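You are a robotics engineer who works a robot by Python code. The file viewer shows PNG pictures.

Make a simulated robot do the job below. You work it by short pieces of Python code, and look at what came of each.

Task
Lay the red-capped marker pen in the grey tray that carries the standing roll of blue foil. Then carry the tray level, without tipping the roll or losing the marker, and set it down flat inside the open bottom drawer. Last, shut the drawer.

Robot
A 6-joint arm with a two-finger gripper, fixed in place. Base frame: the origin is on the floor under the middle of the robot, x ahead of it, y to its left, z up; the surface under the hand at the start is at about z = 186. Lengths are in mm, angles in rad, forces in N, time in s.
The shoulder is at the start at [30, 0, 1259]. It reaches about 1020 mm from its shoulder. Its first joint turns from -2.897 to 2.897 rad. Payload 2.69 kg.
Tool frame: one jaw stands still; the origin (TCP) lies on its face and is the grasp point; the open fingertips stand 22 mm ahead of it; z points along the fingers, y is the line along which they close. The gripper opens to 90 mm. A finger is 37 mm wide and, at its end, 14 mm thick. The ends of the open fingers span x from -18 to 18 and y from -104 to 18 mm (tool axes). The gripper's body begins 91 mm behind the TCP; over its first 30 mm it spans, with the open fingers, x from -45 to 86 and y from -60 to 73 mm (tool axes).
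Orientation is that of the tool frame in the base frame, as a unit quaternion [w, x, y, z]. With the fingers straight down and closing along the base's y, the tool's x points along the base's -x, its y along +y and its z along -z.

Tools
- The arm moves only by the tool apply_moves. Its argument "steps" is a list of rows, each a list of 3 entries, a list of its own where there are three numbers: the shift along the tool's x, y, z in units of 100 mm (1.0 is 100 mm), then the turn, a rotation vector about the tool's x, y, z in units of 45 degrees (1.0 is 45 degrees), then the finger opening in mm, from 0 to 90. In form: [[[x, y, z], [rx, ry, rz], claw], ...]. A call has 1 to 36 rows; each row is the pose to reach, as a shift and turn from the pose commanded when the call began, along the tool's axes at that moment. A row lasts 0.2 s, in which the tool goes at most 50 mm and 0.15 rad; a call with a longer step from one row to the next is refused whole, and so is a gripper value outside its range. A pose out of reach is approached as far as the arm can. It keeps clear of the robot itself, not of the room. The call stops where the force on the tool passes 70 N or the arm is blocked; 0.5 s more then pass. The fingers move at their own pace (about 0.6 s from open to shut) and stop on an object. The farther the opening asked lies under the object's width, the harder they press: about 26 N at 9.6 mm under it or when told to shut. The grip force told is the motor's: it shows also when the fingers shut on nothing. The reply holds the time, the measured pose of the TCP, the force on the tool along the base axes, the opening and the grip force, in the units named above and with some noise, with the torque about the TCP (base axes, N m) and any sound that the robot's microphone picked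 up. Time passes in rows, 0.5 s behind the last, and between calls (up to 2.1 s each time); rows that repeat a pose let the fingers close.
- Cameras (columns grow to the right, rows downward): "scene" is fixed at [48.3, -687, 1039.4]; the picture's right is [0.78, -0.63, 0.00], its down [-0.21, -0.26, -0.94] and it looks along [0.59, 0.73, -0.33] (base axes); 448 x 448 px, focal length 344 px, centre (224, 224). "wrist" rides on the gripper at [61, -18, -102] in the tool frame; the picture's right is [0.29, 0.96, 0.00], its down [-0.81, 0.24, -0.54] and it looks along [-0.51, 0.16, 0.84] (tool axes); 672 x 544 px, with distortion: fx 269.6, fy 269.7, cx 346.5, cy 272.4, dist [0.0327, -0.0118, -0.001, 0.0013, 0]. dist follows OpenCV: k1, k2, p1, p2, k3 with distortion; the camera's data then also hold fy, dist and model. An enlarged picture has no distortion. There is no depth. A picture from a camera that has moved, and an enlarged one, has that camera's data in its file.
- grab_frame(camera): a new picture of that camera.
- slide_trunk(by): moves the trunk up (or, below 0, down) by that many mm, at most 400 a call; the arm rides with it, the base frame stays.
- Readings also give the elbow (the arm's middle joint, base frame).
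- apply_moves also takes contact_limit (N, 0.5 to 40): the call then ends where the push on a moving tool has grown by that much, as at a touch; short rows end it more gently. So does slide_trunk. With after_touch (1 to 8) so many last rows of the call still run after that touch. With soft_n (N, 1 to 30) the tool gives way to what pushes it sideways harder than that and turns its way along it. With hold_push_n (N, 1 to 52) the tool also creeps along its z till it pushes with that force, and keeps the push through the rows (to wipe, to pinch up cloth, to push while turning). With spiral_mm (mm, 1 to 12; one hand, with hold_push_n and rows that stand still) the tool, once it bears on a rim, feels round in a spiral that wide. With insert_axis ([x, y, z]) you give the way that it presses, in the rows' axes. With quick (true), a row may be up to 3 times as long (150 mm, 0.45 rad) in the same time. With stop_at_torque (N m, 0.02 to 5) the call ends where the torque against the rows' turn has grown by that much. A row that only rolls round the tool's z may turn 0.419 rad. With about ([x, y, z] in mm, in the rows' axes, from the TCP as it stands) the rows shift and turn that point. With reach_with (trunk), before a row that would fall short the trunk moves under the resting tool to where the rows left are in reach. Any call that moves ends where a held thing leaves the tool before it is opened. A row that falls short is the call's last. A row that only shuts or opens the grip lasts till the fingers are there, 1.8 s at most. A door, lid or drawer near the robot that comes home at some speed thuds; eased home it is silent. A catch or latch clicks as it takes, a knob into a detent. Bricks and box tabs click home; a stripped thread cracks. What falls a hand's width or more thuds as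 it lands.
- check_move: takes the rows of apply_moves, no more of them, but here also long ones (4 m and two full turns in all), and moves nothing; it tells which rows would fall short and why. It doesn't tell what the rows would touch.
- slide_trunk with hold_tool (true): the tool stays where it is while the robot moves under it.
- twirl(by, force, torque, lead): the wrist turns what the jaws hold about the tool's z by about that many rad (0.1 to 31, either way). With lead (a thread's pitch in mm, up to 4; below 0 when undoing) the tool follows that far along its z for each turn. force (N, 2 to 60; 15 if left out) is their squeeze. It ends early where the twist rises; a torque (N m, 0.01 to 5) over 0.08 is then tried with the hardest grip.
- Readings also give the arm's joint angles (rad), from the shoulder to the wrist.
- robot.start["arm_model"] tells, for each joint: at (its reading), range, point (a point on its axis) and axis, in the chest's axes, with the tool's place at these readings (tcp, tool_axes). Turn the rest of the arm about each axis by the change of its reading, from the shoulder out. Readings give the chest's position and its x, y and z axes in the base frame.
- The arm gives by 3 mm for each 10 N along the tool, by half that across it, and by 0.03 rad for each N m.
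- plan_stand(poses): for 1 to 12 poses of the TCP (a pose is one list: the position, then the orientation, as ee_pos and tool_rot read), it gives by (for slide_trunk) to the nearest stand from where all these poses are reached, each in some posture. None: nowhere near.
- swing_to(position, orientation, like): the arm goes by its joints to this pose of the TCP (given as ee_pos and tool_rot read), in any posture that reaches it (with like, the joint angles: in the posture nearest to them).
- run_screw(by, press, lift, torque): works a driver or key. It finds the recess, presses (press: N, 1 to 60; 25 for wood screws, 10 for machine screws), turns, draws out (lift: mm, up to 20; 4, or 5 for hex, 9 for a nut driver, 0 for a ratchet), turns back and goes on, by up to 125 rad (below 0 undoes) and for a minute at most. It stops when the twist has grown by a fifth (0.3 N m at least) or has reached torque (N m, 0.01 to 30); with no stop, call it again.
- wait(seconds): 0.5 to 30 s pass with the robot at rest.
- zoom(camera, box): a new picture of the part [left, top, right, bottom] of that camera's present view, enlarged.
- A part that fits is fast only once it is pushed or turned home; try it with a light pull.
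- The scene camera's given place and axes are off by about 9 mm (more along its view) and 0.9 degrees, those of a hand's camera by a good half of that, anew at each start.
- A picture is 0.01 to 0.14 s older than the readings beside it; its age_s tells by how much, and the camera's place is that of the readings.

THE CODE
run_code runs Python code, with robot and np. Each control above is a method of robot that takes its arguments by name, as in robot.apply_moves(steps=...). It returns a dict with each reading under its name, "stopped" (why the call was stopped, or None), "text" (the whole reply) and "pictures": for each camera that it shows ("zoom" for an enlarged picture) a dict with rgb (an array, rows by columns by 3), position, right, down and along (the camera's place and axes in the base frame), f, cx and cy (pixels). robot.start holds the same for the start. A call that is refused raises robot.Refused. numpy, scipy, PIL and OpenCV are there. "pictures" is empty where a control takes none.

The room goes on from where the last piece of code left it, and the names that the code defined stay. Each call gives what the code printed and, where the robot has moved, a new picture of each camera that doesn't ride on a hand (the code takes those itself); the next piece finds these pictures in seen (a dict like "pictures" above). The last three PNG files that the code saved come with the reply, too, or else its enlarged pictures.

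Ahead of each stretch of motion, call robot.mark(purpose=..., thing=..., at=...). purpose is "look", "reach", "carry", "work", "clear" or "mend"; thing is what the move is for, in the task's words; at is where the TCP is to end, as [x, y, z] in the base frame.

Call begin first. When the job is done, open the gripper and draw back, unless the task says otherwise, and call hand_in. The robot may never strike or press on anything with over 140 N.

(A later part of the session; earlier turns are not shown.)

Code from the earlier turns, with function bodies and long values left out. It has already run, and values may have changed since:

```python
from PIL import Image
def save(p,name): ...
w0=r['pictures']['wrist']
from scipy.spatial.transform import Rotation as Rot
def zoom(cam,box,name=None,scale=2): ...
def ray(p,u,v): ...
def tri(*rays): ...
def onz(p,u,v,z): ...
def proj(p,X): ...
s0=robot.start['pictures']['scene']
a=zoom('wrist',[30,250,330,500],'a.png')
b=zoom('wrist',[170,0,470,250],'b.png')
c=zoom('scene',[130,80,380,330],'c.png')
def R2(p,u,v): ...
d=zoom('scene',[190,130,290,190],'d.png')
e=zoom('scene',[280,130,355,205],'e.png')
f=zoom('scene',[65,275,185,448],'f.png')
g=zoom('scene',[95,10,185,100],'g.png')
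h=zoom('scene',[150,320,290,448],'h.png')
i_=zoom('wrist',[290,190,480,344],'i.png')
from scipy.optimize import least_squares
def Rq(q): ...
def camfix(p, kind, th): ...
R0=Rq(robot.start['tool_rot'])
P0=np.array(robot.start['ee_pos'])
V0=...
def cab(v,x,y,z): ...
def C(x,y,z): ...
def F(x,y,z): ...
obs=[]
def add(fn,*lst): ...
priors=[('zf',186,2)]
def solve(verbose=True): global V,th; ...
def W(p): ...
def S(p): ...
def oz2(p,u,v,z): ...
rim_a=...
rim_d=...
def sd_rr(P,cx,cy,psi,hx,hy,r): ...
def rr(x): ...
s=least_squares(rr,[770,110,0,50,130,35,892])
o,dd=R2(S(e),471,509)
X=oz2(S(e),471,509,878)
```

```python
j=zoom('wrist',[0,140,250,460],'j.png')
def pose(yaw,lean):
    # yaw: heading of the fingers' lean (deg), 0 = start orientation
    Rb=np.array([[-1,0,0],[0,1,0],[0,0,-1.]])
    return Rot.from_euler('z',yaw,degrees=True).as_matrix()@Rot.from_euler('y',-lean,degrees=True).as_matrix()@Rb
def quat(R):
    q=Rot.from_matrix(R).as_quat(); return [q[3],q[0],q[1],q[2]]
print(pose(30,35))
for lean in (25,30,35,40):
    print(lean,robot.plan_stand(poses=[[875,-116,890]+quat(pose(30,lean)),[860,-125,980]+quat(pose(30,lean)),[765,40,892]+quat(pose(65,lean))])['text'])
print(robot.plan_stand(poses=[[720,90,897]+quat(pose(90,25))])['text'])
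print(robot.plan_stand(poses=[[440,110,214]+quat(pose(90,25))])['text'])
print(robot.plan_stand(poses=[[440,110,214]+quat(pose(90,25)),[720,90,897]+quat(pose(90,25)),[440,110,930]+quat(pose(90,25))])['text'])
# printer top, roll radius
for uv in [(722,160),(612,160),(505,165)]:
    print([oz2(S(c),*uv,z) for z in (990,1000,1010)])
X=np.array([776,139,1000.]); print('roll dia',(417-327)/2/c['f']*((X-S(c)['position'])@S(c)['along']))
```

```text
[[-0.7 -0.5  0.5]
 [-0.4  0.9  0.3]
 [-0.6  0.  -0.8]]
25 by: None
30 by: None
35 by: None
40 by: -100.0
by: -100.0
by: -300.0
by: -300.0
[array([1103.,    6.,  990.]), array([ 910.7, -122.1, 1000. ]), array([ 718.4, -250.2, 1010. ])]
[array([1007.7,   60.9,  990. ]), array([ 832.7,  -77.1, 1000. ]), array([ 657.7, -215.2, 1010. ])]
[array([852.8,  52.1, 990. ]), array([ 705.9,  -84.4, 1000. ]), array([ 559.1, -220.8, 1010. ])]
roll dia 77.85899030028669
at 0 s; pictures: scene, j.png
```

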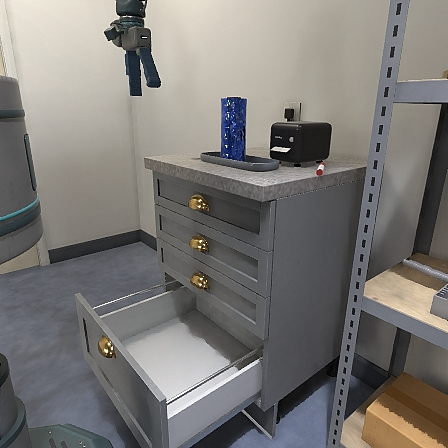

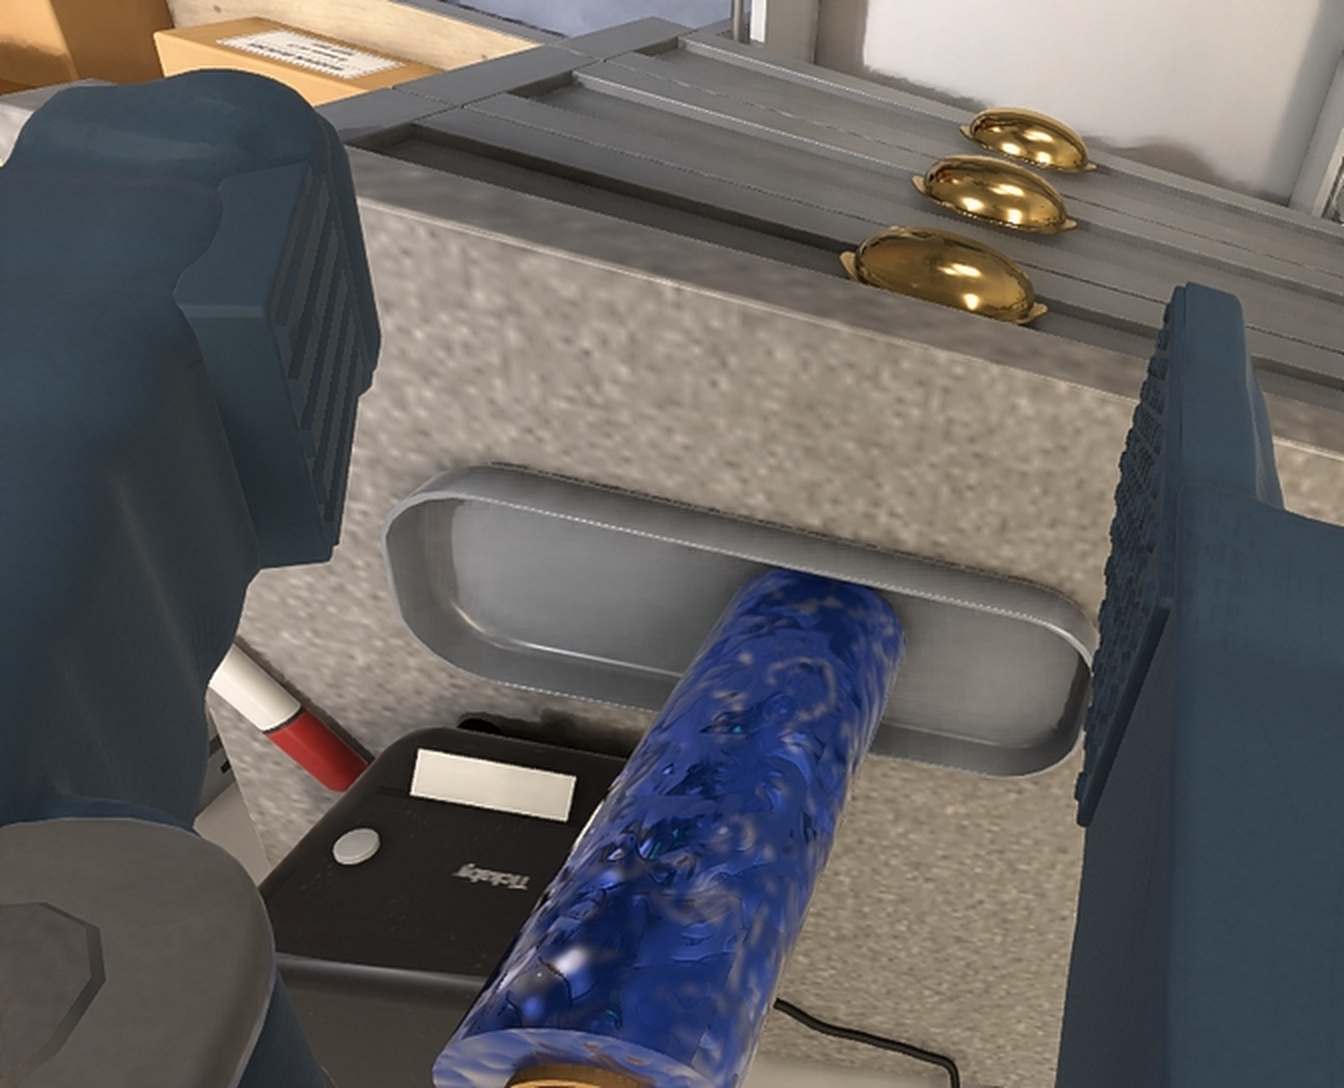

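```python
def tool_on_x(p,u,v,x,P,R):
    o,dd=ray(p,u/2,v/2); o=R.T@(o-P); dd=R.T@dd
    return o+dd*(x-o[0])/dd[0]
for nm,uv,x in [('pad tip',(312,162),14),('pad heel',(273,312),14),('pad heel far',(333,548),-14),('pad tip far',(374,375),-14),('tip',(240,70),15),('tip in',(310,105),15),('tip out',(50,95),15),('pivot',(10,970),22),('fixtip',(1178,286),15.7),('fixtip back',(1240,298),15.7),('fix step',(1228,485),15.7),('fix pad heel',(1160,600),15.7),('fix heel far',(1078,822),-15.7)]:
    print(nm,tool_on_x(W(j),*uv,x,P0,R0))
print('pivot',R0.T@(tri(R2(S(g),427,410),R2(W(j),10,970))[0]-P0),tri(R2(S(g),427,410),R2(W(j),10,970))[1])
print('heel',R0.T@(tri(R2(S(g),486,620),R2(W(j),273,312))[0]-P0),tri(R2(S(g),486,620),R2(W(j),273,312))[1])
AM=robot.start['arm_model']; CH=np.array(robot.start['chest position']); CA=np.array(robot.start['chest axes']).T
def fk(q,dz=0):
    Rm=np.eye(3); t=np.zeros(3); pts=[]
    for k in range(7):
        p=np.array(AM['point'][k]); ax=np.array(AM['axis'][k])
        pts.append(CH+[0,0,dz]+CA@(Rm@p+t))
        if k==2: continue
        Rk=Rot.from_rotvec(ax/np.linalg.norm(ax)*(q[k]-AM['at'][k])).as_matrix()
        t=t+Rm@(p-Rk@p); Rm=Rm@Rk
    return CH+[0,0,dz]+CA@(Rm@np.array(AM['tcp'])+t), CA@Rm@np.array(AM['tool_axes']).T, pts
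idx=[0,1,3,4,5,6]
lo=np.array([AM['range'][k][0] for k in idx]); hi=np.array([AM['range'][k][1] for k in idx])
def ik(P,R,q0,dz=0):
    def rs(x):
        q=np.zeros(7); q[idx]=x; p,r,_=fk(q,dz)
        return np.r_[p-P,300*Rot.from_matrix(r@R.T).as_rotvec()]
    s=least_squares(rs,np.clip(np.array(q0)[idx],lo+1e-4,hi-1e-4),bounds=(lo,hi))
    q=np.zeros(7); q[idx]=s.x
    return q,np.linalg.norm(s.fun)
q0=np.array(robot.start['joint angles'])
print(fk(q0)[:2])
np.set_printoptions(precision=2,suppress=True)
for dz in (0,-100,-200,-320):
    print('dz',dz)
    for P,R in [([875,-120,886],pose(30,35)),([875,-120,886],pose(30,40)),([875,-120,886],pose(30,45)),([765,30,890],pose(65,40)),([720,90,897],pose(90,25)),([720,90,897],pose(-90,-25)),([440,110,930],pose(90,25)),([440,110,600],pose(90,25)),([440,110,214],pose(90,25)),([440,110,214],pose(-90,-25))]:
        q,er=ik(np.array(P),R,q0,dz); print(P,q,round(er,1),fk(q,dz)[2][3])
```

```text
pad tip [ 14.  -89.7  -5.2]
pad heel [ 14.  -73.  -31.8]
pad heel far [-14.  -75.5 -29. ]
pad tip far [-14.  -91.   -1.2]
tip [  15.  -107.8    9.9]
tip in [ 15.  -97.7   5.8]
tip out [  15.  -110.5   -7.4]
pivot [ 22.  -40.3 -83.2]
fixtip [15.7  0.8 21.4]
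fixtip back [15.7 10.  23.4]
fix step [ 15.7   6.9 -25.3]
fix pad heel [ 15.7   0.7 -44.2]
fix heel far [-15.7   0.9 -42.8]
pivot [ 12.6 -47.1 -81.2] [1.7909347409156233, 1.7909347409155236]
heel [ 13.2 -73.7 -31.6] [0.5690478937991663, 0.5690478937991763]
(array([ 501.1,  230.9, 1095.3]), array([[-1., -0.,  0.],
       [-0.,  1., -0.],
       [-0., -0., -1.]]))
dz 0
[875, -120, 886] [ 0.25  1.53  0.    0.57  0.68  0.7  -1.23] 0.0 [ 424.52 -102.14 1235.53]
[875, -120, 886] [ 0.27  1.5   0.    0.67  0.88  0.63 -1.44] 0.0 [ 423.38 -108.43 1247.49]
[875, -120, 886] [ 0.28  1.49  0.    0.74 -2.04 -0.61  1.49] 0.0 [ 421.8  -114.37 1252.14]
[765, 30, 890] [ 0.16  1.31  0.    1.12 -2.11 -0.81  1.07] 0.0 [ 427.27  -64.39 1327.65]
[720, 90, 897] [ 0.02  1.25  0.    1.11  0.58  0.88 -1.98] 0.0 [ 427.93   -6.08 1350.12]
[720, 90, 897] [0.02 1.25 0.   1.11 0.58 0.88 1.16] 0.0 [ 427.89   -6.07 1350.28]
[440, 110, 930] [-0.02  0.81  0.    2.2  -1.83 -0.45  0.31] 0.0 [ 350.78    7.35 1511.47]
[440, 110, 600] [-0.02  1.64  0.    1.59 -1.37 -0.45 -0.2 ] 0.0 [ 432.53    9.27 1192.14]
[440, 110, 214] [-0.11  2.06  0.    1.08 -1.32 -0.29 -0.13] 223.5 [ 368.24   36.87 1033.99]
[440, 110, 214] [-0.11  2.06  0.    1.08  1.82  0.28 -0.13] 223.5 [ 368.24   36.89 1033.99]
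dz -100
[875, -120, 886] [ 0.25  1.31  0.    0.76  0.65  0.72 -1.2 ] 0.0 [ 420.06 -100.98 1224.86]
[875, -120, 886] [ 0.27  1.29  0.    0.84  0.84  0.66 -1.39] 0.0 [ 416.83 -106.62 1234.33]
[875, -120, 886] [ 0.28  1.28  0.    0.91  1.05  0.63 -1.59] 0.0 [ 414.35 -112.15 1238.89]
[765, 30, 890] [ 0.16  1.11  0.    1.22  0.96  0.85 -1.97] 0.0 [ 407.01  -61.06 1303.36]
[720, 90, 897] [ 0.02  1.07  0.    1.19  0.54  0.97 -1.92] 0.0 [ 405.43   -5.73 1319.37]
[720, 90, 897] [0.02 1.07 0.   1.19 0.54 0.96 1.23] 0.0 [ 405.37   -5.72 1319.53]
[440, 110, 930] [-0.02  0.55  0.    2.25 -2.18 -0.54  0.71] 0.0 [ 276.14    5.62 1484.63]
[440, 110, 600] [-0.02  1.39  0.    1.85 -1.35 -0.45 -0.22] 0.0 [ 436.77    9.36 1192.21]
[440, 110, 214] [-0.08  2.06  0.    1.06 -1.46 -0.33 -0.02] 126.9 [369.17  26.99 933.99]
[440, 110, 214] [-0.08  2.06  0.    1.06  1.68  0.33 -0.02] 126.9 [369.17  27.02 933.99]
dz -200
[875, -120, 886] [ 0.25  1.16  0.    0.79  0.58  0.82 -1.1 ] 0.0 [ 406.29  -97.41 1183.97]
[875, -120, 886] [ 0.27  1.13  0.    0.89  0.75  0.74 -1.26] 0.0 [ 400.97 -102.24 1195.49]
[875, -120, 886] [ 0.28  1.12  0.    0.96  0.93  0.69 -1.44] 0.0 [ 397.02 -107.08 1202.29]
[765, 30, 890] [ 0.16  0.95  0.    1.25  0.88  0.93 -1.84] 0.0 [ 379.56  -56.61 1262.26]
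[720, 90, 897] [ 0.02  0.93  0.    1.18  0.5   1.09 -1.83] 0.0 [ 378.69   -5.33 1271.34]
[720, 90, 897] [0.02 0.93 0.   1.18 0.5  1.09 1.31] 0.0 [ 378.6    -5.32 1271.5 ]
[440, 110, 930] [-0.02  0.32  0.    2.22  0.7   0.72 -2.11] 0.0 [ 195.66    3.8  1432.  ]
[440, 110, 600] [-0.02  1.14  0.    2.04 -1.46 -0.44 -0.1 ] 0.0 [ 416.1     8.88 1191.46]
[440, 110, 214] [-0.04  2.06  0.    1.02 -1.64 -0.41  0.13] 32.0 [369.99  13.44 833.99]
[440, 110, 214] [-0.04  2.06  0.    1.02  1.5   0.41  0.13] 32.0 [369.99  13.48 833.99]
dz -320
[875, -120, 886] [ 0.25  1.07  0.    0.66  0.5   1.01 -0.96] 0.0 [ 392.89  -93.93 1100.83]
[875, -120, 886] [ 0.27  1.02  0.    0.8   0.62  0.9  -1.08] 0.0 [ 383.03  -97.28 1119.6 ]
[875, -120, 886] [ 0.28  0.98  0.    0.9   0.77  0.82 -1.22] 0.0 [ 375.62 -100.83 1131.57]
[765, 30, 890] [ 0.16  0.81  0.    1.18  0.78  1.08 -1.66] 0.0 [ 347.56  -51.42 1190.42]
[720, 90, 897] [ 0.02  0.81  0.    1.07  0.45  1.29 -1.72] 0.0 [ 351.73   -4.92 1190.32]
[720, 90, 897] [0.02 0.81 0.   1.07 0.45 1.29 1.42] 0.0 [ 351.6    -4.91 1190.49]
[440, 110, 930] [-0.02  0.11  0.    2.1   0.53  0.99 -1.86] 0.0 [ 116.38    1.96 1337.8 ]
[440, 110, 600] [-0.02  0.83  0.    2.19 -1.79 -0.45  0.27] 0.0 [ 357.27    7.5  1183.  ]
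[440, 110, 214] [-0.02  1.81  0.    1.37 -1.46 -0.44 -0.09] 0.0 [415.48   8.86 805.42]
[440, 110, 214] [-0.02  1.81  0.    1.37  1.68  0.44 -0.09] 0.0 [415.48   8.88 805.4 ]
at 0 s; pictures: none, as the robot has not moved
```

```python
k=zoom('scene',[290,0,448,448],'k.png')
Ss=S(s0)
for uv in [(388,0),(366,180),(327,447),(410,0),(340,447),(447,110),(415,250)]:
    o,dd=ray(Ss,*uv); print(uv,[ (o+dd*(x-o[0])/dd[0]).round(0) for x in (700,750,800,850,1200)])
for uv in [(0,103),(137,150)]:
    print([onz(W(w0),*uv,z).round(0) for z in (80,120,160,200)])
for uv in [(345,420),(392,375),(366,283),(410,258)]:
    print([onz(Ss,*uv,z).round(0) for z in (80,120,160,200,600,650)])
o,dd=R2(W(a),158,525); print([ (o+dd*(x-o[0])/dd[0]).round(0) for x in (1150,1200,1250)])
```

```text
(388, 0) [array([ 700., -349., 1222.]), array([ 750., -322., 1235.]), array([ 800., -296., 1249.]), array([ 850., -269., 1262.]), array([1200.,  -82., 1357.])]
(366, 180) [array([ 700., -356.,  908.]), array([ 750., -329.,  898.]), array([ 800., -303.,  887.]), array([ 850., -277.,  877.]), array([1200.,  -94.,  804.])]
(327, 447) [array([ 700., -353.,  179.]), array([ 750., -327.,  113.]), array([ 800., -300.,   47.]), array([ 850., -274.,  -19.]), array([1200.,  -89., -482.])]
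(410, 0) [array([ 700., -387., 1215.]), array([ 750., -363., 1228.]), array([ 800., -340., 1240.]), array([ 850., -316., 1253.]), array([1200., -149., 1344.])]
(340, 447) [array([ 700., -388.,  213.]), array([ 750., -365.,  150.]), array([ 800., -341.,   86.]), array([ 850., -317.,   23.]), array([1200., -151., -421.])]
(447, 110) [array([ 700., -476., 1043.]), array([ 750., -459., 1043.]), array([ 800., -442., 1043.]), array([ 850., -425., 1042.]), array([1200., -306., 1041.])]
(415, 250) [array([ 700., -471.,  794.]), array([ 750., -453.,  775.]), array([ 800., -436.,  756.]), array([ 850., -418.,  737.]), array([1200., -296.,  603.])]
[array([ 792., -926.,   80.]), array([ 779., -885.,  120.]), array([ 767., -843.,  160.]), array([ 754., -802.,  200.])]
[array([ 816., -485.,   80.]), array([ 802., -459.,  120.]), array([ 789., -434.,  160.]), array([ 775., -409.,  200.])]
[array([ 901., -295.,   80.]), array([ 866., -312.,  120.]), array([ 830., -329.,  160.]), array([ 795., -346.,  200.]), array([ 439., -513.,  600.]), array([ 395., -534.,  650.])]
[array([1220., -298.,   80.]), array([1171., -314.,  120.]), array([1122., -331.,  160.]), array([1073., -348.,  200.]), array([ 586., -514.,  600.]), array([ 525., -535.,  650.])]
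[array([1826.,  145.,   80.]), array([1752.,  110.,  120.]), array([1678.,   75.,  160.]), array([1605.,   40.,  200.]), array([ 866., -310.,  600.]), array([ 774., -354.,  650.])]
[array([2393.,  141.,   80.]), array([2296.,  106.,  120.]), array([2198.,   71.,  160.]), array([2101.,   36.,  200.]), array([1127., -312.,  600.]), array([1006., -356.,  650.])]
[array([1150., -268.,  770.]), array([1200., -303.,  741.]), array([1250., -338.,  711.])]
at 0 s; pictures: k.png
```

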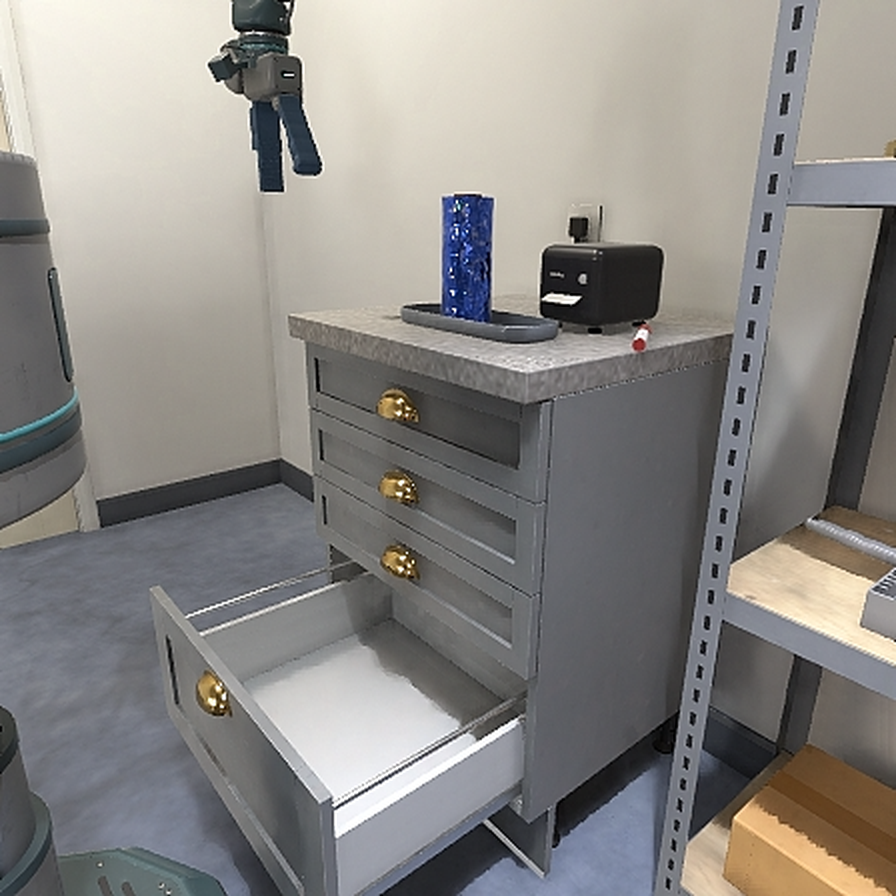

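```python
cur=dict(robot.start)
def PR(r=None):
    r=r or cur; return np.array(r['ee_pos'],float),Rq(r['tool_rot'])
def pose3(yaw,lean,roll=180,tilt=0):
    # tilt: roll about the horizontal heading axis
    hd=np.array([np.cos(np.radians(yaw)),np.sin(np.radians(yaw)),0])
    return Rot.from_rotvec(hd*np.radians(tilt)).as_matrix()@pose(yaw,lean)@Rot.from_euler('z',roll,degrees=True).as_matrix()
def rows_of(path):
    P,R=PR(); rows=[]
    for p,r,w in path:
        rows.append([[float(x) for x in R.T@(np.array(p)-P)/100],[float(x) for x in Rot.from_matrix(R.T@r).as_rotvec()/(np.pi/4)],float(w)])
    return rows
def steps_info(path):
    P,R=PR(); ds=[];da=[]
    for p,r,w in path:
        ds.append(np.linalg.norm(p-P)); da.append(Rot.from_matrix(R.T@r).magnitude()); P,R=p,r
    return round(max(ds),1),round(max(da),3)
def go(path,**kw):
    global cur
    r=robot.apply_moves(steps=rows_of(path),**kw); cur=r; print(r['text']); return r
def trap(n,a=0.25):
    t=np.linspace(0,1,2001); v=np.minimum(1,np.minimum(t,1-t)/a); v=0.5-0.5*np.cos(np.pi*v); s=np.cumsum(v); s/=s[-1]
    return np.interp(np.arange(1,n+1)/n,t,s)
def bez(pts,s):
    pts=[np.array(p,float) for p in pts]
    while len(pts)>1: pts=[(1-s)*x+s*y for x,y in zip(pts[:-1],pts[1:])]
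    return pts[0]
def slerp(Ra,Rb,s): return Ra@Rot.from_rotvec(s*Rot.from_matrix(Ra.T@Rb).as_rotvec()).as_matrix()
def boxpts(x,y,z,st=6):
    g_=np.meshgrid(*[np.linspace(u,v,max(2,int((v-u)/st)+1)) for u,v in (x,y,z)]); return np.stack([q.ravel() for q in g_],1)
def hand(w):
    return dict(fix=np.r_[boxpts((-16,16),(0,11),(-25,22),3),boxpts((-18,18),(0,26),(-91,-25))],
      mov=np.r_[boxpts((-18,18),(-w-20,-w),(-10,22),4),boxpts((-18,18),(min(-w-14,-60),-min(w,30)),(-91,-30))],
      body=boxpts((-45,30),(-60,73),(-150,-80),10),cam=boxpts((30,88),(-42,8),(-135,-91),8),link=boxpts((-45,45),(-45,45),(-280,-150),15))
def sdbox(X,lo_,hi_):
    q=np.maximum(np.array(lo_)-X,X-np.array(hi_)); return np.linalg.norm(np.maximum(q,0),axis=1)+np.minimum(q.max(1),0)
def sdcyl(X,cx,cy,r,z0,z1):
    q=np.c_[np.hypot(X[:,0]-cx,X[:,1]-cy)-r,np.maximum(z0-X[:,2],X[:,2]-z1)]; return np.linalg.norm(np.maximum(q,0),axis=1)+np.minimum(q.max(1),0)
OB=dict(roll=lambda X:sdcyl(X,776,139,39,870,1073),printer=lambda X:sdbox(X,[870,-45,869],[1070,100,996]),counter=lambda X:sdbox(X,[621,-149,831],[1220,448,869]),
        cab=lambda X:sdbox(X,[650,-149,425],[1220,448,831]),handles=lambda X:sdbox(X,[620,95,470],[650,200,800]),
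        shelf=lambda X:sdbox(X,[795,-1200,0],[1220,-295,2000]),tray=lambda X:sdbox(X,[721,-30,869],[829,268,896]))
def clear(path,obs_=None):
    out={}
    for n_,(p,r,w) in enumerate(path):
        for hn,H in hand(w).items():
            X=p+H@r.T
            for on,fn in (obs_ or OB).items():
                m=round(float(fn(X).min()),1)
                if on not in out or m<out[on][0]: out[on]=(m,hn,n_)
    return out
path=[(bez([P0,[560,-80,1070],[862,-128,955]],s),pose3(30*s,38*s,180*s),90+(40-90)*min(1,s*2)) for s in trap(24,0.2)]
print(steps_info(path),clear(path))
q=q0
for p,r,w in path[::2]+[path[-1]]:
    q,er=ik(p,r,q); print(q,round(er,1))
print(robot.check_move(steps=rows_of(path+[(np.array([885,-135,896.]),pose3(30,38),40)]))['text'])
```

```text
(np.float64(31.1), 0.145) {'roll': (137.9, 'cam', 17), 'printer': (22.1, 'mov', 23), 'counter': (57.6, 'mov', 23), 'cab': (95.6, 'mov', 23), 'handles': (223.1, 'mov', 15), 'shelf': (40.5, 'body', 23), 'tray': (55.6, 'mov', 23)}
[-0.46  0.55  0.    1.86 -0.    0.73  0.46] 0.0
[-0.41  0.54  0.    1.9  -0.02  0.68  0.54] 0.0
[-0.31  0.51  0.    1.97 -0.04  0.58  0.7 ] 0.0
[-0.19  0.52  0.    2.   -0.02  0.47  0.84] 0.0
[-0.08  0.55  0.    1.99  0.06  0.37  0.93] 0.0
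[0.02 0.61 0.   1.94 0.24 0.31 0.93] 0.0
[0.11 0.69 0.   1.86 0.5  0.29 0.89] 0.0
[0.17 0.78 0.   1.73 0.72 0.32 0.89] 0.0
[0.22 0.9  0.   1.56 0.85 0.38 1.02] 0.0
[0.26 1.05 0.   1.33 0.89 0.47 1.26] 0.0
[0.27 1.22 0.   1.04 0.86 0.58 1.57] 0.0
[0.28 1.31 0.   0.87 0.83 0.64 1.73] 0.0
[0.28 1.32 0.   0.86 0.83 0.64 1.74] 0.0
every row is in reach
at 0 s; pictures: scene
```

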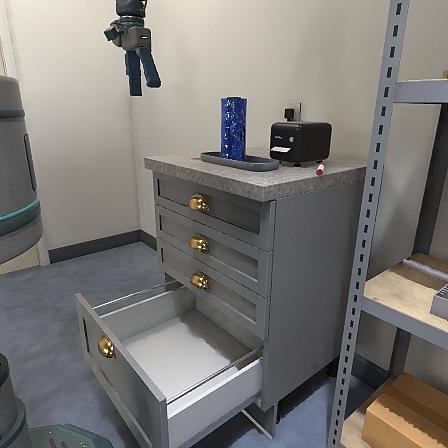

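```python
T1=[860,-140,950]
path=[(bez([P0,[600,-40,1065],T1],s),pose3(30*s,38*s,180*s),90+(36-90)*min(1,s*2)) for s in trap(24,0.2)]
print(steps_info(path),clear(path))
robot.mark(purpose='reach',thing='red-capped marker pen',at=[880,-135,895])
r=go(path); r1=r
w1=robot.grab_frame(camera='wrist')['pictures']['wrist']
Image.fromarray(w1['rgb']).resize((1344,1088),Image.LANCZOS).save('w1.png')
g1=zoom('scene',[250,60,380,190],'g1.png')
```

```text
(np.float64(29.7), 0.145) {'roll': (122.2, 'body', 11), 'printer': (35.5, 'mov', 23), 'counter': (52.6, 'mov', 23), 'cab': (90.6, 'mov', 23), 'handles': (215.4, 'mov', 14), 'shelf': (29.4, 'body', 23), 'tray': (63.7, 'mov', 19)}
t: 5.8
ee_pos: [860.2, -140.8, 952.4]
tool_rot: [-0.084, 0.913, 0.245, 0.315]
contact_force: [0.8, 0.3, 0.5]
ft_torque: [-0.02, -0.01, 0.03]
width: 35.8
gripper_force: 0.0
joint angles: [0.297, 1.302, 0.0, 0.888, 0.85, 0.641, 1.7]
elbow: [413.5, -118.4, 1329.9]
joints allow a turn about the tool's z of: [1.222, -4.712]
trunk travel left (down, up): [-327.0, 213.0]
chest position: [4.8, -1.6, 1258.1]
chest axes: [[1.0, 0.0, -0.0042], [0.0, 1.0, 0.0011], [0.0042, -0.0011, 1.0]]
at 6 s; pictures: scene, w1.png, g1.png
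```

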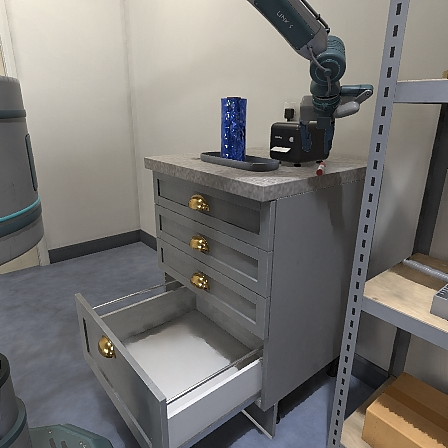

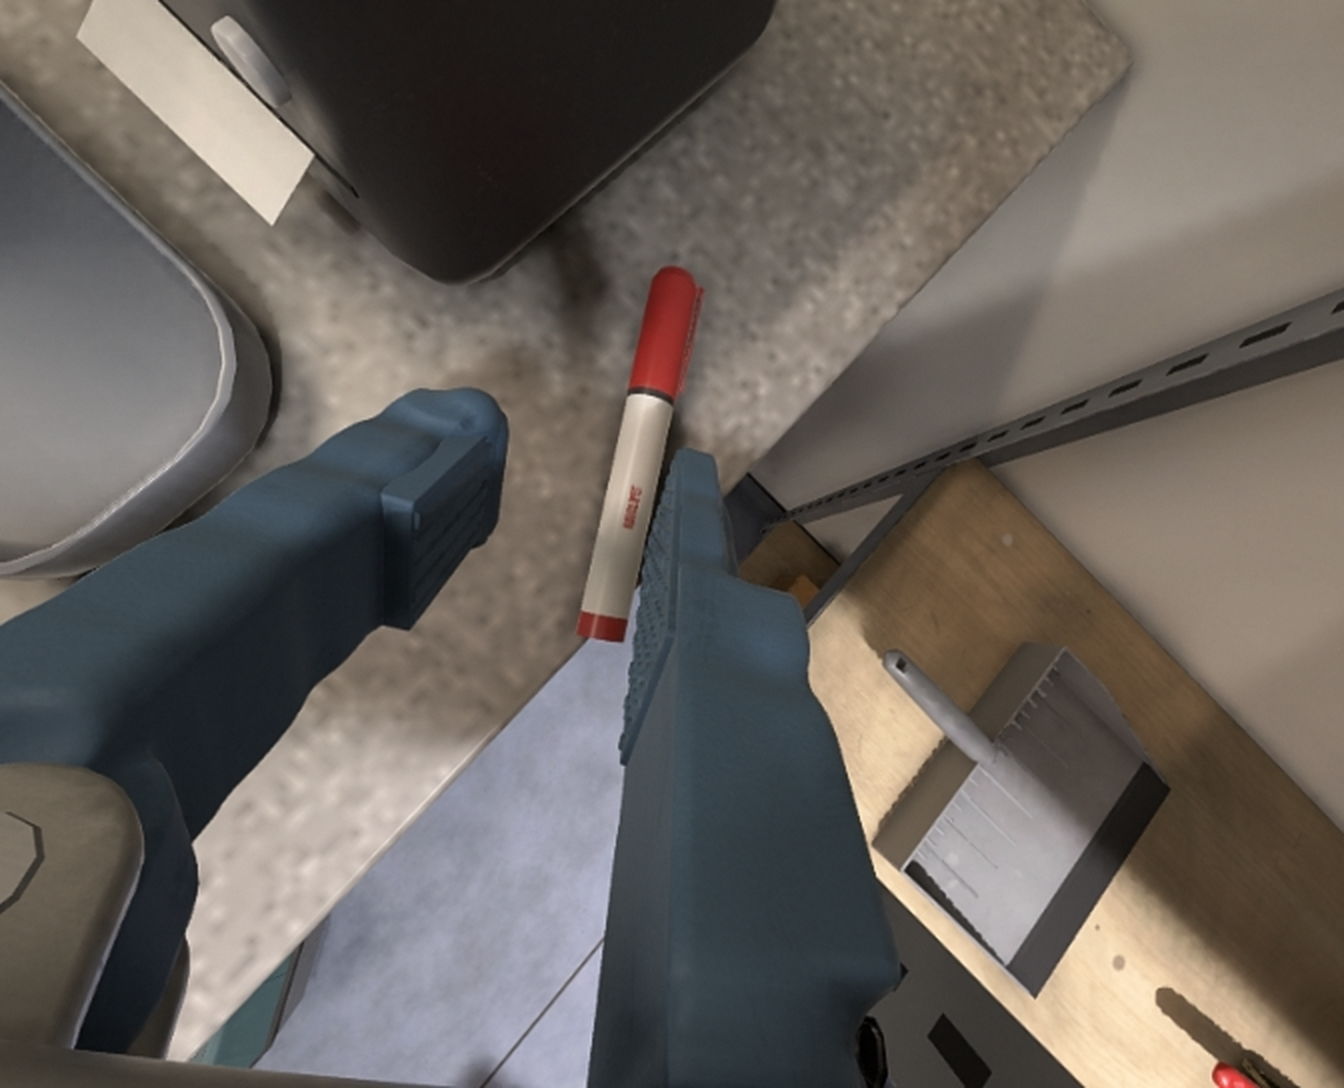

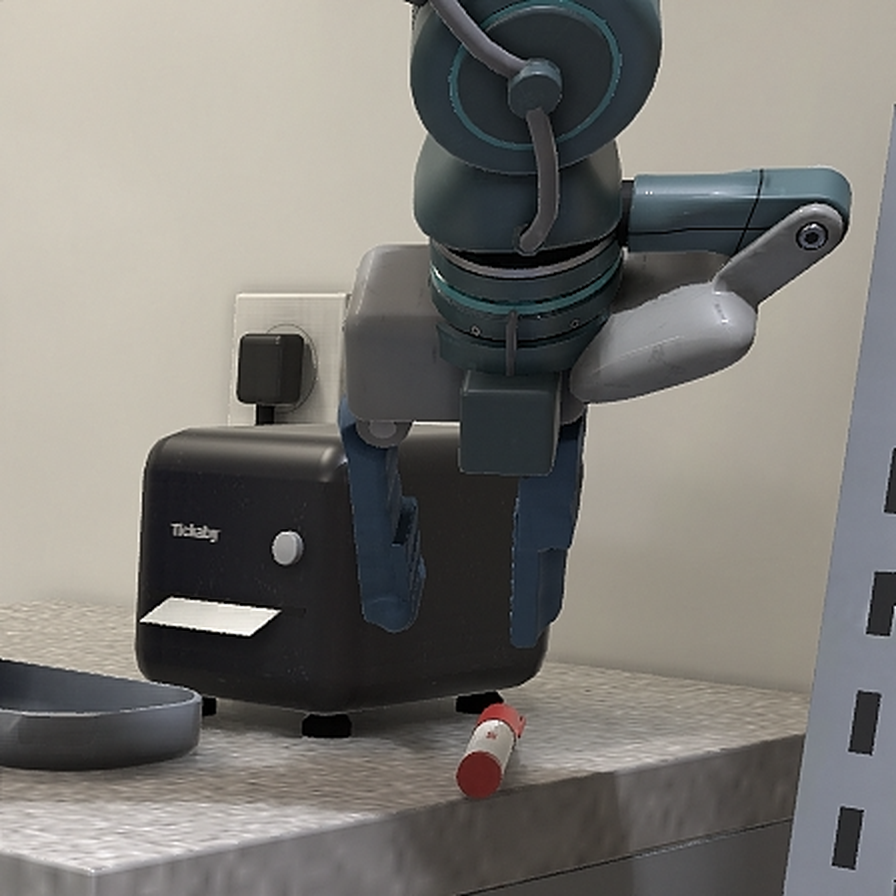

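```python
P1,R1=PR(r1)
def toolray(p,u,v,P,R):
    o,dd=ray(p,u/2,v/2); return R.T@(o-P),R.T@dd
print('hinge',tri(toolray(S(g),172,152,P0,R0),toolray(S(g1),812,235,P1,R1)))
for uv in [(851,205),(812,235),(640,180),(640,245),(755,330),(580,400),(510,470),(510,375),(522,648),(398,632)]:
    print(uv,[tool_on_x(S(g1),*uv,x,P1,R1).round(0) for x in (-45,-16,0,16)])
m1=zoom('wrist',[190,120,450,330],'m1.png')
g2=zoom('scene',[285,110,360,185],'g2.png')
m2=zoom('wrist',[0,0,260,300],'m2.png')
```

```text
hinge (array([   9.85,   91.12, -156.04]), [6.662544582870726, 6.6625445828706695])
(851, 205) [array([ -45.,   99., -198.]), array([ -16.,  100., -178.]), array([   0.,  101., -166.]), array([  16.,  101., -155.])]
(812, 235) [array([ -45.,   89., -188.]), array([ -16.,   90., -167.]), array([   0.,   90., -155.]), array([  16.,   91., -143.])]
(640, 180) [array([ -45.,   38., -208.]), array([ -16.,   36., -187.]), array([   0.,   35., -176.]), array([  16.,   35., -165.])]
(640, 245) [array([ -45.,   39., -185.]), array([ -16.,   38., -163.]), array([   0.,   37., -151.]), array([  16.,   36., -140.])]
(755, 330) [array([ -45.,   77., -153.]), array([ -16.,   77., -130.]), array([   0.,   77., -117.]), array([  16.,   77., -105.])]
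(580, 400) [array([ -45.,   24., -124.]), array([ -16.,   22., -100.]), array([  0.,  21., -87.]), array([ 16.,  19., -73.])]
(510, 470) [array([-45.,   2., -93.]), array([-16.,  -1., -68.]), array([  0.,  -3., -54.]), array([ 16.,  -5., -40.])]
(510, 375) [array([ -45.,    1., -134.]), array([ -16.,   -2., -110.]), array([  0.,  -4., -97.]), array([ 16.,  -6., -84.])]
(522, 648) [array([-45.,   8.,  -7.]), array([-16.,   5.,  22.]), array([ 0.,  4., 38.]), array([16.,  2., 54.])]
(398, 632) [array([-45., -38., -12.]), array([-16., -43.,  17.]), array([  0., -45.,  32.]), array([ 16., -48.,  48.])]
at 6 s; pictures: m1.png, g2.png, m2.png
```

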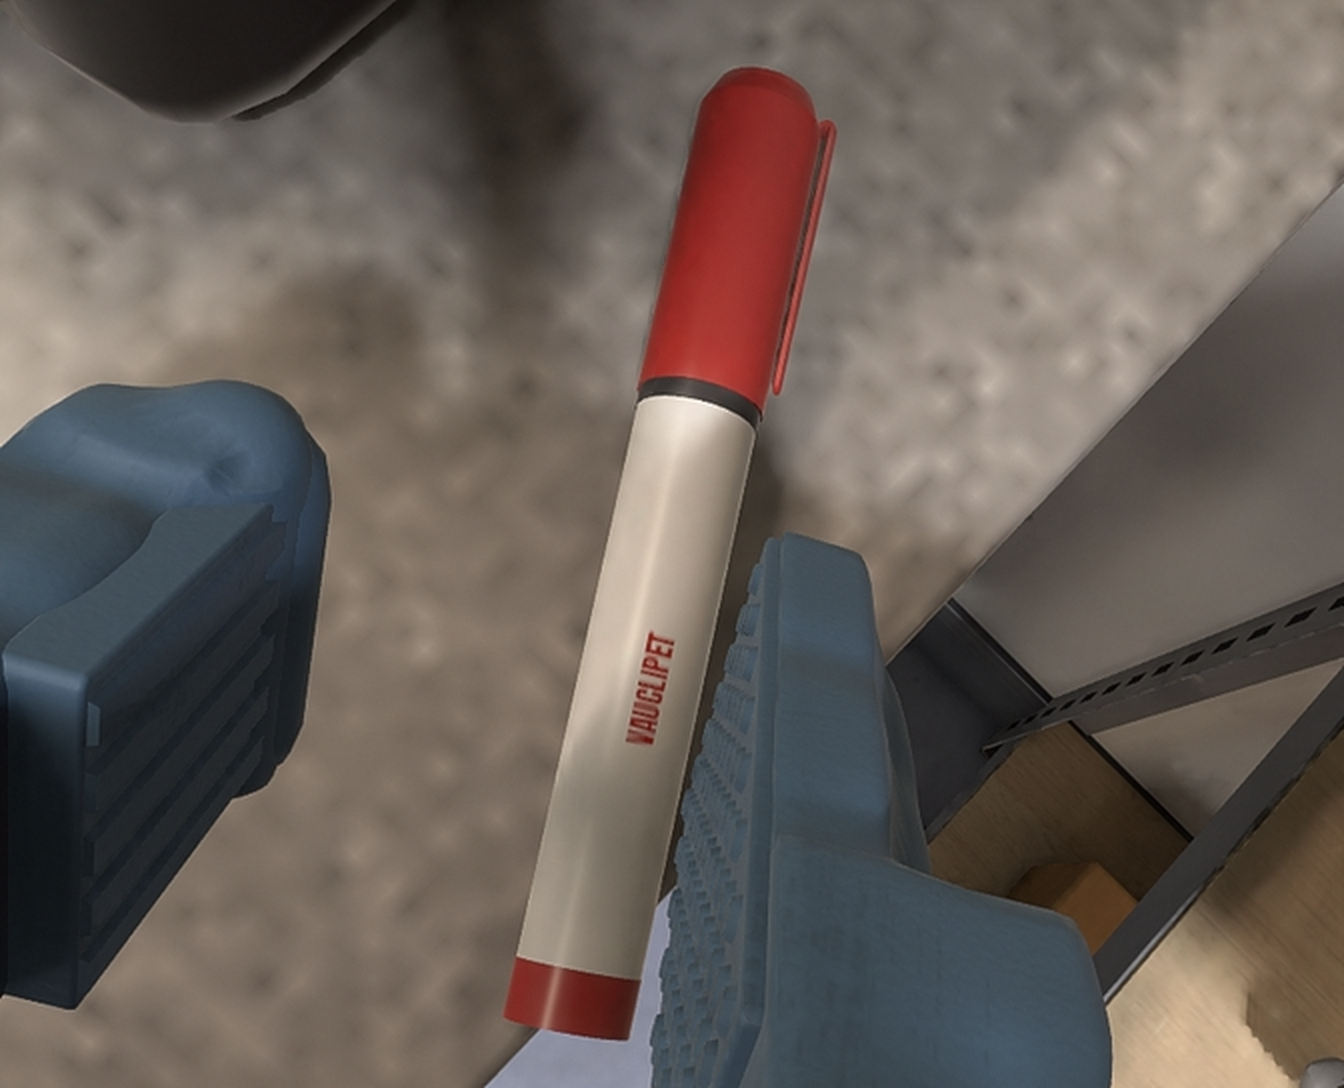

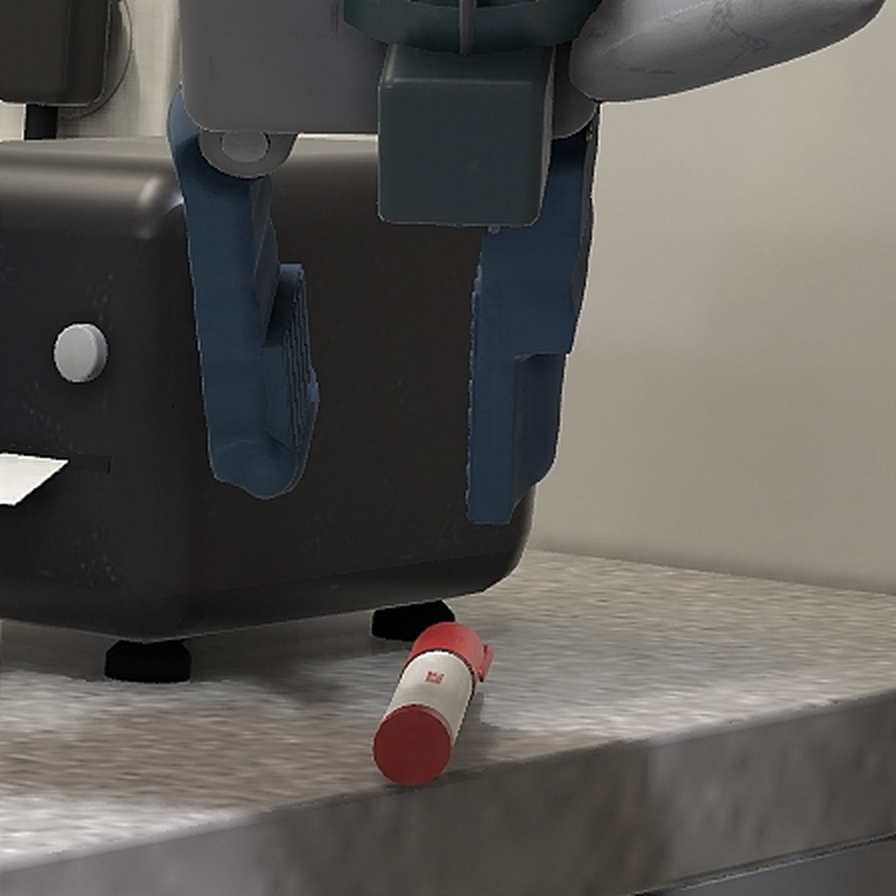

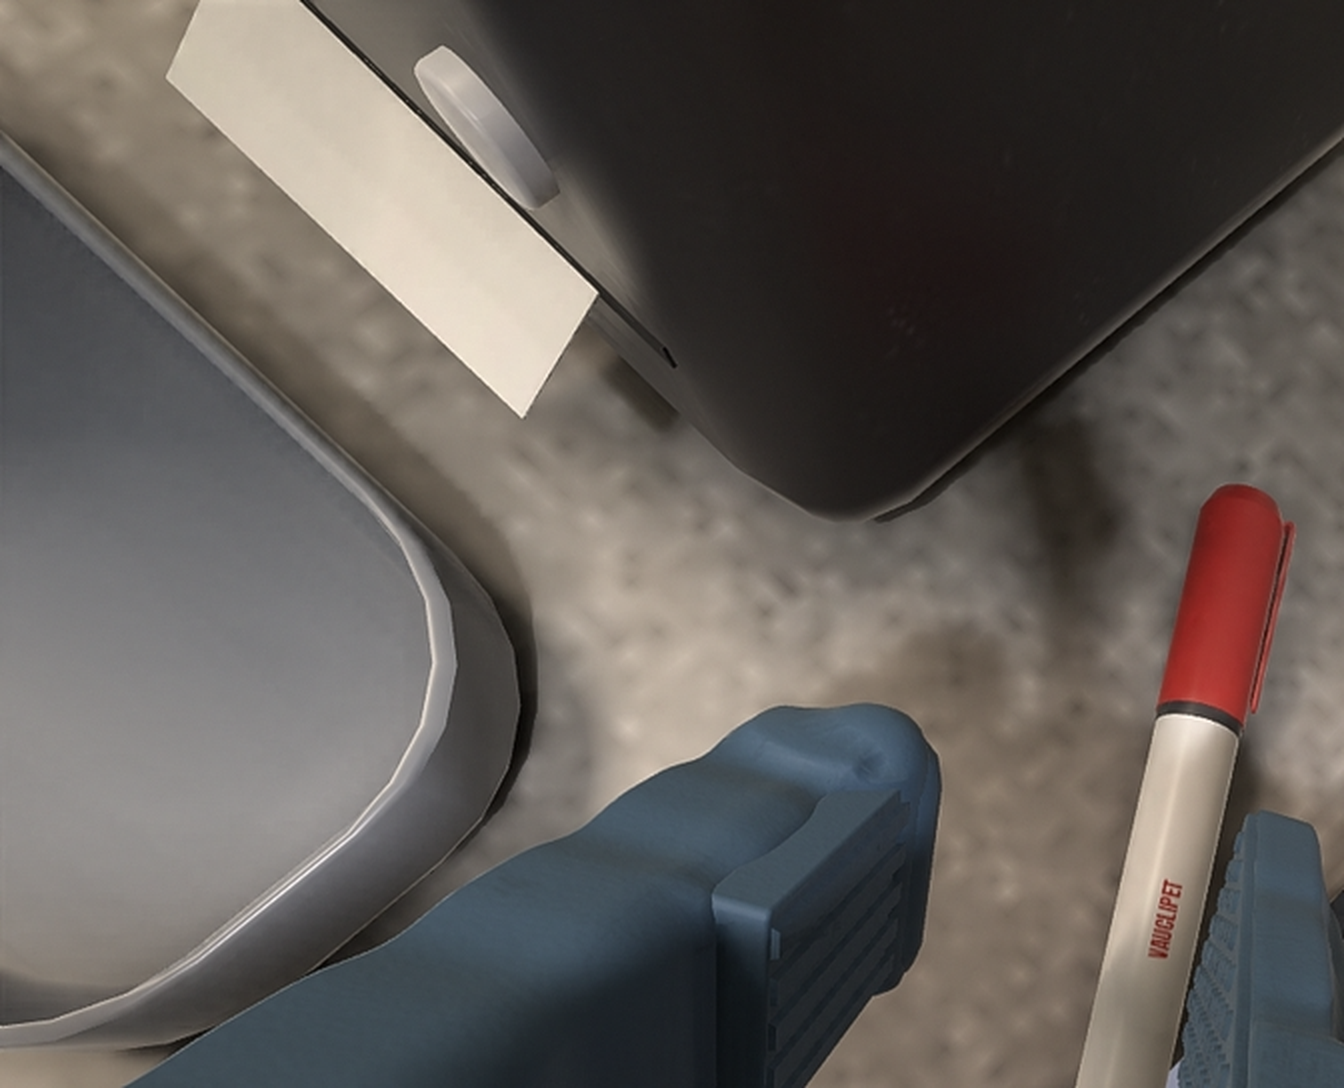

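```python
V0.update(mex=836,mey=-150,mjx=909,mjy=-108,e1=700,e2=900,clx=912,cly=-118,clz=880)
add(F('p1x','p1y','pz'),(m2,'w',166,76)); add(F('p2x','p2y','pz'),(m2,'w',523,417))
add(F('bx','by','bz'),(m2,'w',472,137))
add(lambda v:np.array([v['mex'],v['mey'],v['zt']+8.8]),(m1,'w',566,1028),(g2,'s',411,747))
add(lambda v:np.array([v['mjx'],v['mjy'],v['zt']+9.3]),(m1,'w',699,409),(a,'w',222,443),(g2,'s',441,683))
add(lambda v:P1+R1@np.array([-v['hw'],1,22]),(g2,'s',469,521))
add(C('e1','cyr','zt'),(w1,'w',330,911)); add(C('e2','cyr','zt'),(w1,'w',900,313))
solve()
zt=V['zt']
E=oz2(W(m1),566,1028,zt+8.8); Cp=oz2(W(m1),762,78,zt+9.5); print(E,Cp,np.linalg.norm(Cp-E),np.degrees(np.arctan2(*(Cp-E)[1::-1])))
print('dia',np.linalg.norm(oz2(W(m1),517,958,zt+9)-oz2(W(m1),641,980,zt+9)))
for nm,uv,x in [('pad tip',(272,505),14),('pad heel',(85,675),14),('pad heel far',(77,1005),-14),('tip',(225,381),15),('tip in',(305,425),15),('tip in2',(330,490),8),('tip in3',(303,725),-14),('tip out',(95,386),15)]:
    print(nm,tool_on_x(W(m1),*uv,x,P1,R1))
for uv in [(268,498),(298,475),(214,475),(282,445),(469,521),(510,522)]:
    print(uv,tool_on_x(S(g2),*uv,-15,P1,R1))
print('rim',np.array([oz2(W(m2),u,v,896) for u,v in [(0,130),(200,318),(380,488),(422,545),(450,605),(457,665),(446,720),(410,780),(358,838),(250,925),(140,1003),(70,1032),(0,1043)]]))
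print('rim in',np.array([oz2(W(m2),u,v,896) for u,v in [(0,160),(365,505),(432,665),(345,830)]]))
print('foot',np.array([oz2(W(m2),u,v,zt+4) for u,v in [(490,597),(515,645),(521,695),(512,760),(490,815),(440,870),(345,940)]]))
```

```text
scene [  6.32  -1.12 -14.75] [ 0.38  0.72 -0.18] wrist [ 9.08 -0.46  0.71] [0.4  0.09 0.03]
{'psi': (-0.001, 0.0), 'cx': (619.7, 1.1), 'cyl': (446.2, 1.7), 'cyr': (-151.9, 1.0), 'zt': (869.3, 1.1), 'zb': (831.9, 1.4), 'fx': (649.4, 1.8), 'fyl': (444.3, 2.2), 'fyr': (-149.7, 1.6), 'z1': (694.4, 1.7), 'z2': (558.0, 2.3), 'z3': (424.4, 2.2), 'dx': (319.9, 1.6), 'dxi': (336.3, 1.7), 'dz': (419.7, 2.2), 'ys': (385.3, 2.3), 'zf': (186.4, 1.9), 'ixf': (350.2, 2.4), 'ixb': (802.3, 3.5), 'iyl': (400.4, 2.6), 'iyr': (-108.0, 2.7), 'corex': (776.8, 1.8), 'corey': (138.9, 1.1), 'corez': (1071.3, 1.2), 'bx': (871.9, 1.0), 'by': (-17.2, 1.0), 'bz': (953.9, 1.1), 'p1x': (855.4, 1.0), 'p1y': (50.8, 1.0), 'p2x': (855.5, 0.9), 'p2y': (-14.6, 0.9), 'pz': (917.0, 1.0), 'hw': (15.6, 0.9), 'mex': (833.1, 1.1), 'mey': (-153.8, 1.0), 'mjx': (907.8, 1.3), 'mjy': (-107.5, 1.0), 'e1': (714.1, 1.2), 'e2': (1015.0, 1.7), 'clx': (1023.0, 0.0), 'cly': (-139.9, 0.0), 'clz': (1129.7, 0.0)}
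[-0.52 -0.75  0.1  -0.17 -0.22 -0.65 -0.33 -0.08  0.65 -0.32  0.19  0.24
  0.23  0.15 -0.09 -0.01 -0.28  0.27  0.13  0.13 -0.15 -0.5   0.26  0.78
 -0.55  0.17 -0.52 -0.08  0.88  1.3  -0.34 -0.09 -0.    0.52  0.12  0.45
  0.38  0.18 -0.45 -0.45 -0.01 -0.3  -0.33 -1.11  0.41  0.73  0.41 -0.35
  0.12  0.28  0.02  0.28  0.08 -0.22  0.05 -0.11  0.02 -0.04  0.22 -0.36
 -0.14 -1.96  0.11  0.06  0.27  1.05  0.05 -0.19  0.11  0.26  0.21 -0.15
  0.64 -0.1  -0.37  0.06 -0.1   0.43 -0.04  0.21  0.1  -0.53 -0.31 -0.07
  0.55  0.3   0.11  0.11  0.09  0.08 -0.16  0.48 -0.97  0.01 -0.06 -0.06
 -0.15 -0.15  1.05 -0.19 -1.64  0.61  1.13 -0.29  2.59 -0.13  0.2   1.
  0.24  0.07  0.21]
[ 833.27 -154.01  878.13] [950.03 -79.71 878.83] 138.39280154275093 32.47157963911965
dia 16.82352238118336
pad tip [ 14.   -35.51  -1.4 ]
pad heel [ 14.   -37.16 -29.84]
pad heel far [-14.   -37.75 -28.02]
tip [ 15.   -45.58  17.61]
tip in [ 15.   -37.46  13.  ]
tip in2 [  8.   -35.78  17.15]
tip in3 [-14.   -34.52  12.71]
tip out [ 15.   -52.74   9.06]
(268, 498) [-15.   -42.96  18.32]
(298, 475) [-15.   -36.06  10.61]
(214, 475) [-15.   -55.13  11.84]
(282, 445) [-15.   -39.55   1.5 ]
(469, 521) [-15.    2.2  22.5]
(510, 522) [-15.    11.24  22.18]
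rim [[833.23  83.08 896.  ]
 [833.14  43.84 896.  ]
 [832.95   7.12 896.  ]
 [830.91  -3.76 896.  ]
 [827.02 -13.74 896.  ]
 [820.91 -21.7  896.  ]
 [813.53 -27.27 896.  ]
 [803.16 -30.97 896.  ]
 [791.65 -32.83 896.  ]
 [772.13 -32.74 896.  ]
 [754.23 -31.47 896.  ]
 [745.29 -28.42 896.  ]
 [738.33 -23.47 896.  ]]
rim in [[829.92  79.36 896.  ]
 [829.4    6.39 896.  ]
 [818.29 -19.31 896.  ]
 [791.25 -30.66 896.  ]]
foot [[830.71  -0.53 873.33]
 [827.49  -9.9  873.33]
 [821.7  -17.44 873.33]
 [812.23 -25.3  873.33]
 [802.64 -30.26 873.33]
 [790.04 -32.04 873.33]
 [771.07 -30.84 873.33]]
at 6 s; pictures: none, as the robot has not moved
```

```python
print('pivot g2',[tool_on_x(S(g2),245,147,x,P1,R1) for x in (-18,-22,-25)])
print('pivot g',[tool_on_x(S(g),427,410,x,P0,R0) for x in (18,22,25)])
print('printer side',[oz2(W(m2),u,v,z) for u,v in [(930,490),(1340,140)] for z in (885,900)])
def hand(w):
    return dict(fix=np.r_[boxpts((-16,16),(0,11),(-25,22),3),boxpts((-18,18),(0,22),(-91,-25))],
      mov=np.r_[boxpts((-16,16),(-w-20,-w),(-10,14),4),boxpts((-18,18),(min(-w-14,-62),-min(w,30)),(-91,-30))],
      body=np.r_[boxpts((-26,26),(-64,25),(-140,-88),8),boxpts((-60,-20),(-14,16),(-145,-91),8)],cam=boxpts((30,88),(-42,8),(-135,-91),8),
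      link=boxpts((-40,40),(-40,40),(-280,-140),15),brk=np.r_[boxpts((-18,18),(20,78),(-135,-95),8),boxpts((-15,15),(20,103),(-180,-130),8)])
hd=32.4; u_=np.array([np.cos(np.radians(hd)),np.sin(np.radians(hd)),0])
def marker_grasp(lean,tilt,gap,h0,along):
    R=pose3(hd,lean,180,tilt); axis_pt=np.array([E[0],E[1],zt+8.8])+u_*along
    up=np.cross(R[:,1],u_); up*=np.sign(up[2])
    cpt=axis_pt+R[:,1]*(8.4+gap)
    corner=cpt-up*(cpt[2]-(zt+h0))/up[2]
    return corner-R@np.array([-15.6,0,22]),R
Pg,Rg=marker_grasp(45,-12,2.5,1.2,71); print(Pg,Rg)
path=[(bez([P1,(P1+Pg)/2+[3,-2,8],Pg],s),slerp(R1,Rg,min(1,s*1.4)),36) for s in trap(12,0.2)]
print(steps_info(path),clear(path),ik(Pg,Rg,cur['joint angles']))
print(robot.check_move(steps=rows_of(path))['text'])
```

```text
pivot g2 [array([-18.  , -45.59, -86.13]), array([-22.  , -44.89, -89.52]), array([-25.  , -44.36, -92.07])]
pivot g [array([ 18.  , -60.26, -81.24]), array([ 22.  , -68.19, -80.04]), array([ 25.  , -74.14, -79.14])]
printer side [array([901. , -42.5, 885. ]), array([896.42, -50.4 , 900.  ]), array([1018.64,  -41.75,  885.  ]), array([1004.59,  -49.72,  900.  ])]
[ 893.27 -124.49  896.54] [[ 0.52  0.52  0.68]
 [ 0.5  -0.83  0.25]
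 [ 0.69  0.21 -0.69]]
(np.float64(7.8), 0.036) {'roll': (183.4, 'cam', 11), 'printer': (21.6, 'mov', 11), 'counter': (-4.9, 'mov', 11), 'cab': (33.1, 'mov', 11), 'handles': (274.5, 'mov', 11), 'shelf': (4.1, 'brk', 0), 'tray': (51.1, 'mov', 11)} (array([0.26, 1.47, 0.  , 0.77, 1.17, 0.47, 1.27]), np.float64(1.3903883268880645e-13))
every row is in reach
at 6 s; pictures: scene
```

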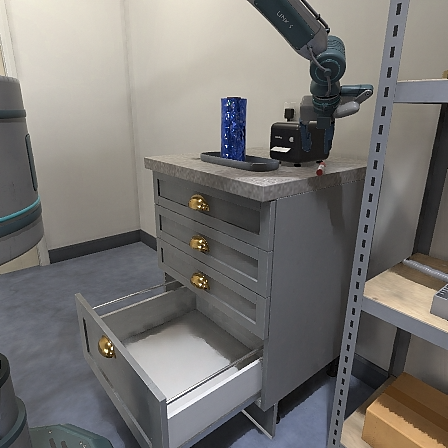

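```python
Pg,Rg=marker_grasp(45,-8,3.5,1.5,71); print(Pg)
path=[(bez([P1,[Pg[0]-8,Pg[1]-3,935],Pg],s),slerp(R1,Rg,min(1,s*1.4)),26) for s in trap(12,0.2)]
print(steps_info(path),[clear([p_])['shelf'][0] for p_ in path],clear(path))
robot.mark(purpose='reach',thing='red-capped marker pen',at=[float(x) for x in Pg])
r=go(path,contact_limit=5); r2=r
m3=zoom('wrist',[190,110,470,400],'m3.png')
g3=zoom('scene',[285,120,360,195],'g3.png')
```

```text
[ 894.4  -126.28  897.16]
(np.float64(7.6), 0.028) [4.1, 6.1, 8.9, 11.5, 13.9, 16.1, 18.1, 19.9, 21.0, 21.9, 22.3, 22.4] {'roll': (188.0, 'mov', 10), 'printer': (31.3, 'mov', 11), 'counter': (0.8, 'mov', 11), 'cab': (38.8, 'mov', 11), 'handles': (278.3, 'mov', 11), 'shelf': (4.1, 'brk', 0), 'tray': (56.0, 'mov', 11)}
t: 9.8
ee_pos: [894.5, -126.2, 896.4]
tool_rot: [-0.046, 0.878, 0.282, 0.384]
contact_force: [1.2, 0.8, 2.7]
ft_torque: [0.07, 0.01, -0.06]
width: 25.5
gripper_force: 0.2
joint angles: [0.271, 1.477, 0.0, 0.73, 1.093, 0.545, 1.389]
elbow: [423.1, -106.9, 1257.0]
joints allow a turn about the tool's z of: [1.571, -4.363]
trunk travel left (down, up): [-327.0, 213.0]
chest position: [5.0, -1.5, 1258.1]
chest axes: [[1.0, 0.0, -0.0044], [0.0, 1.0, 0.0009], [0.0044, -0.0009, 1.0]]
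at 10 s; pictures: scene, m3.png, g3.png
```

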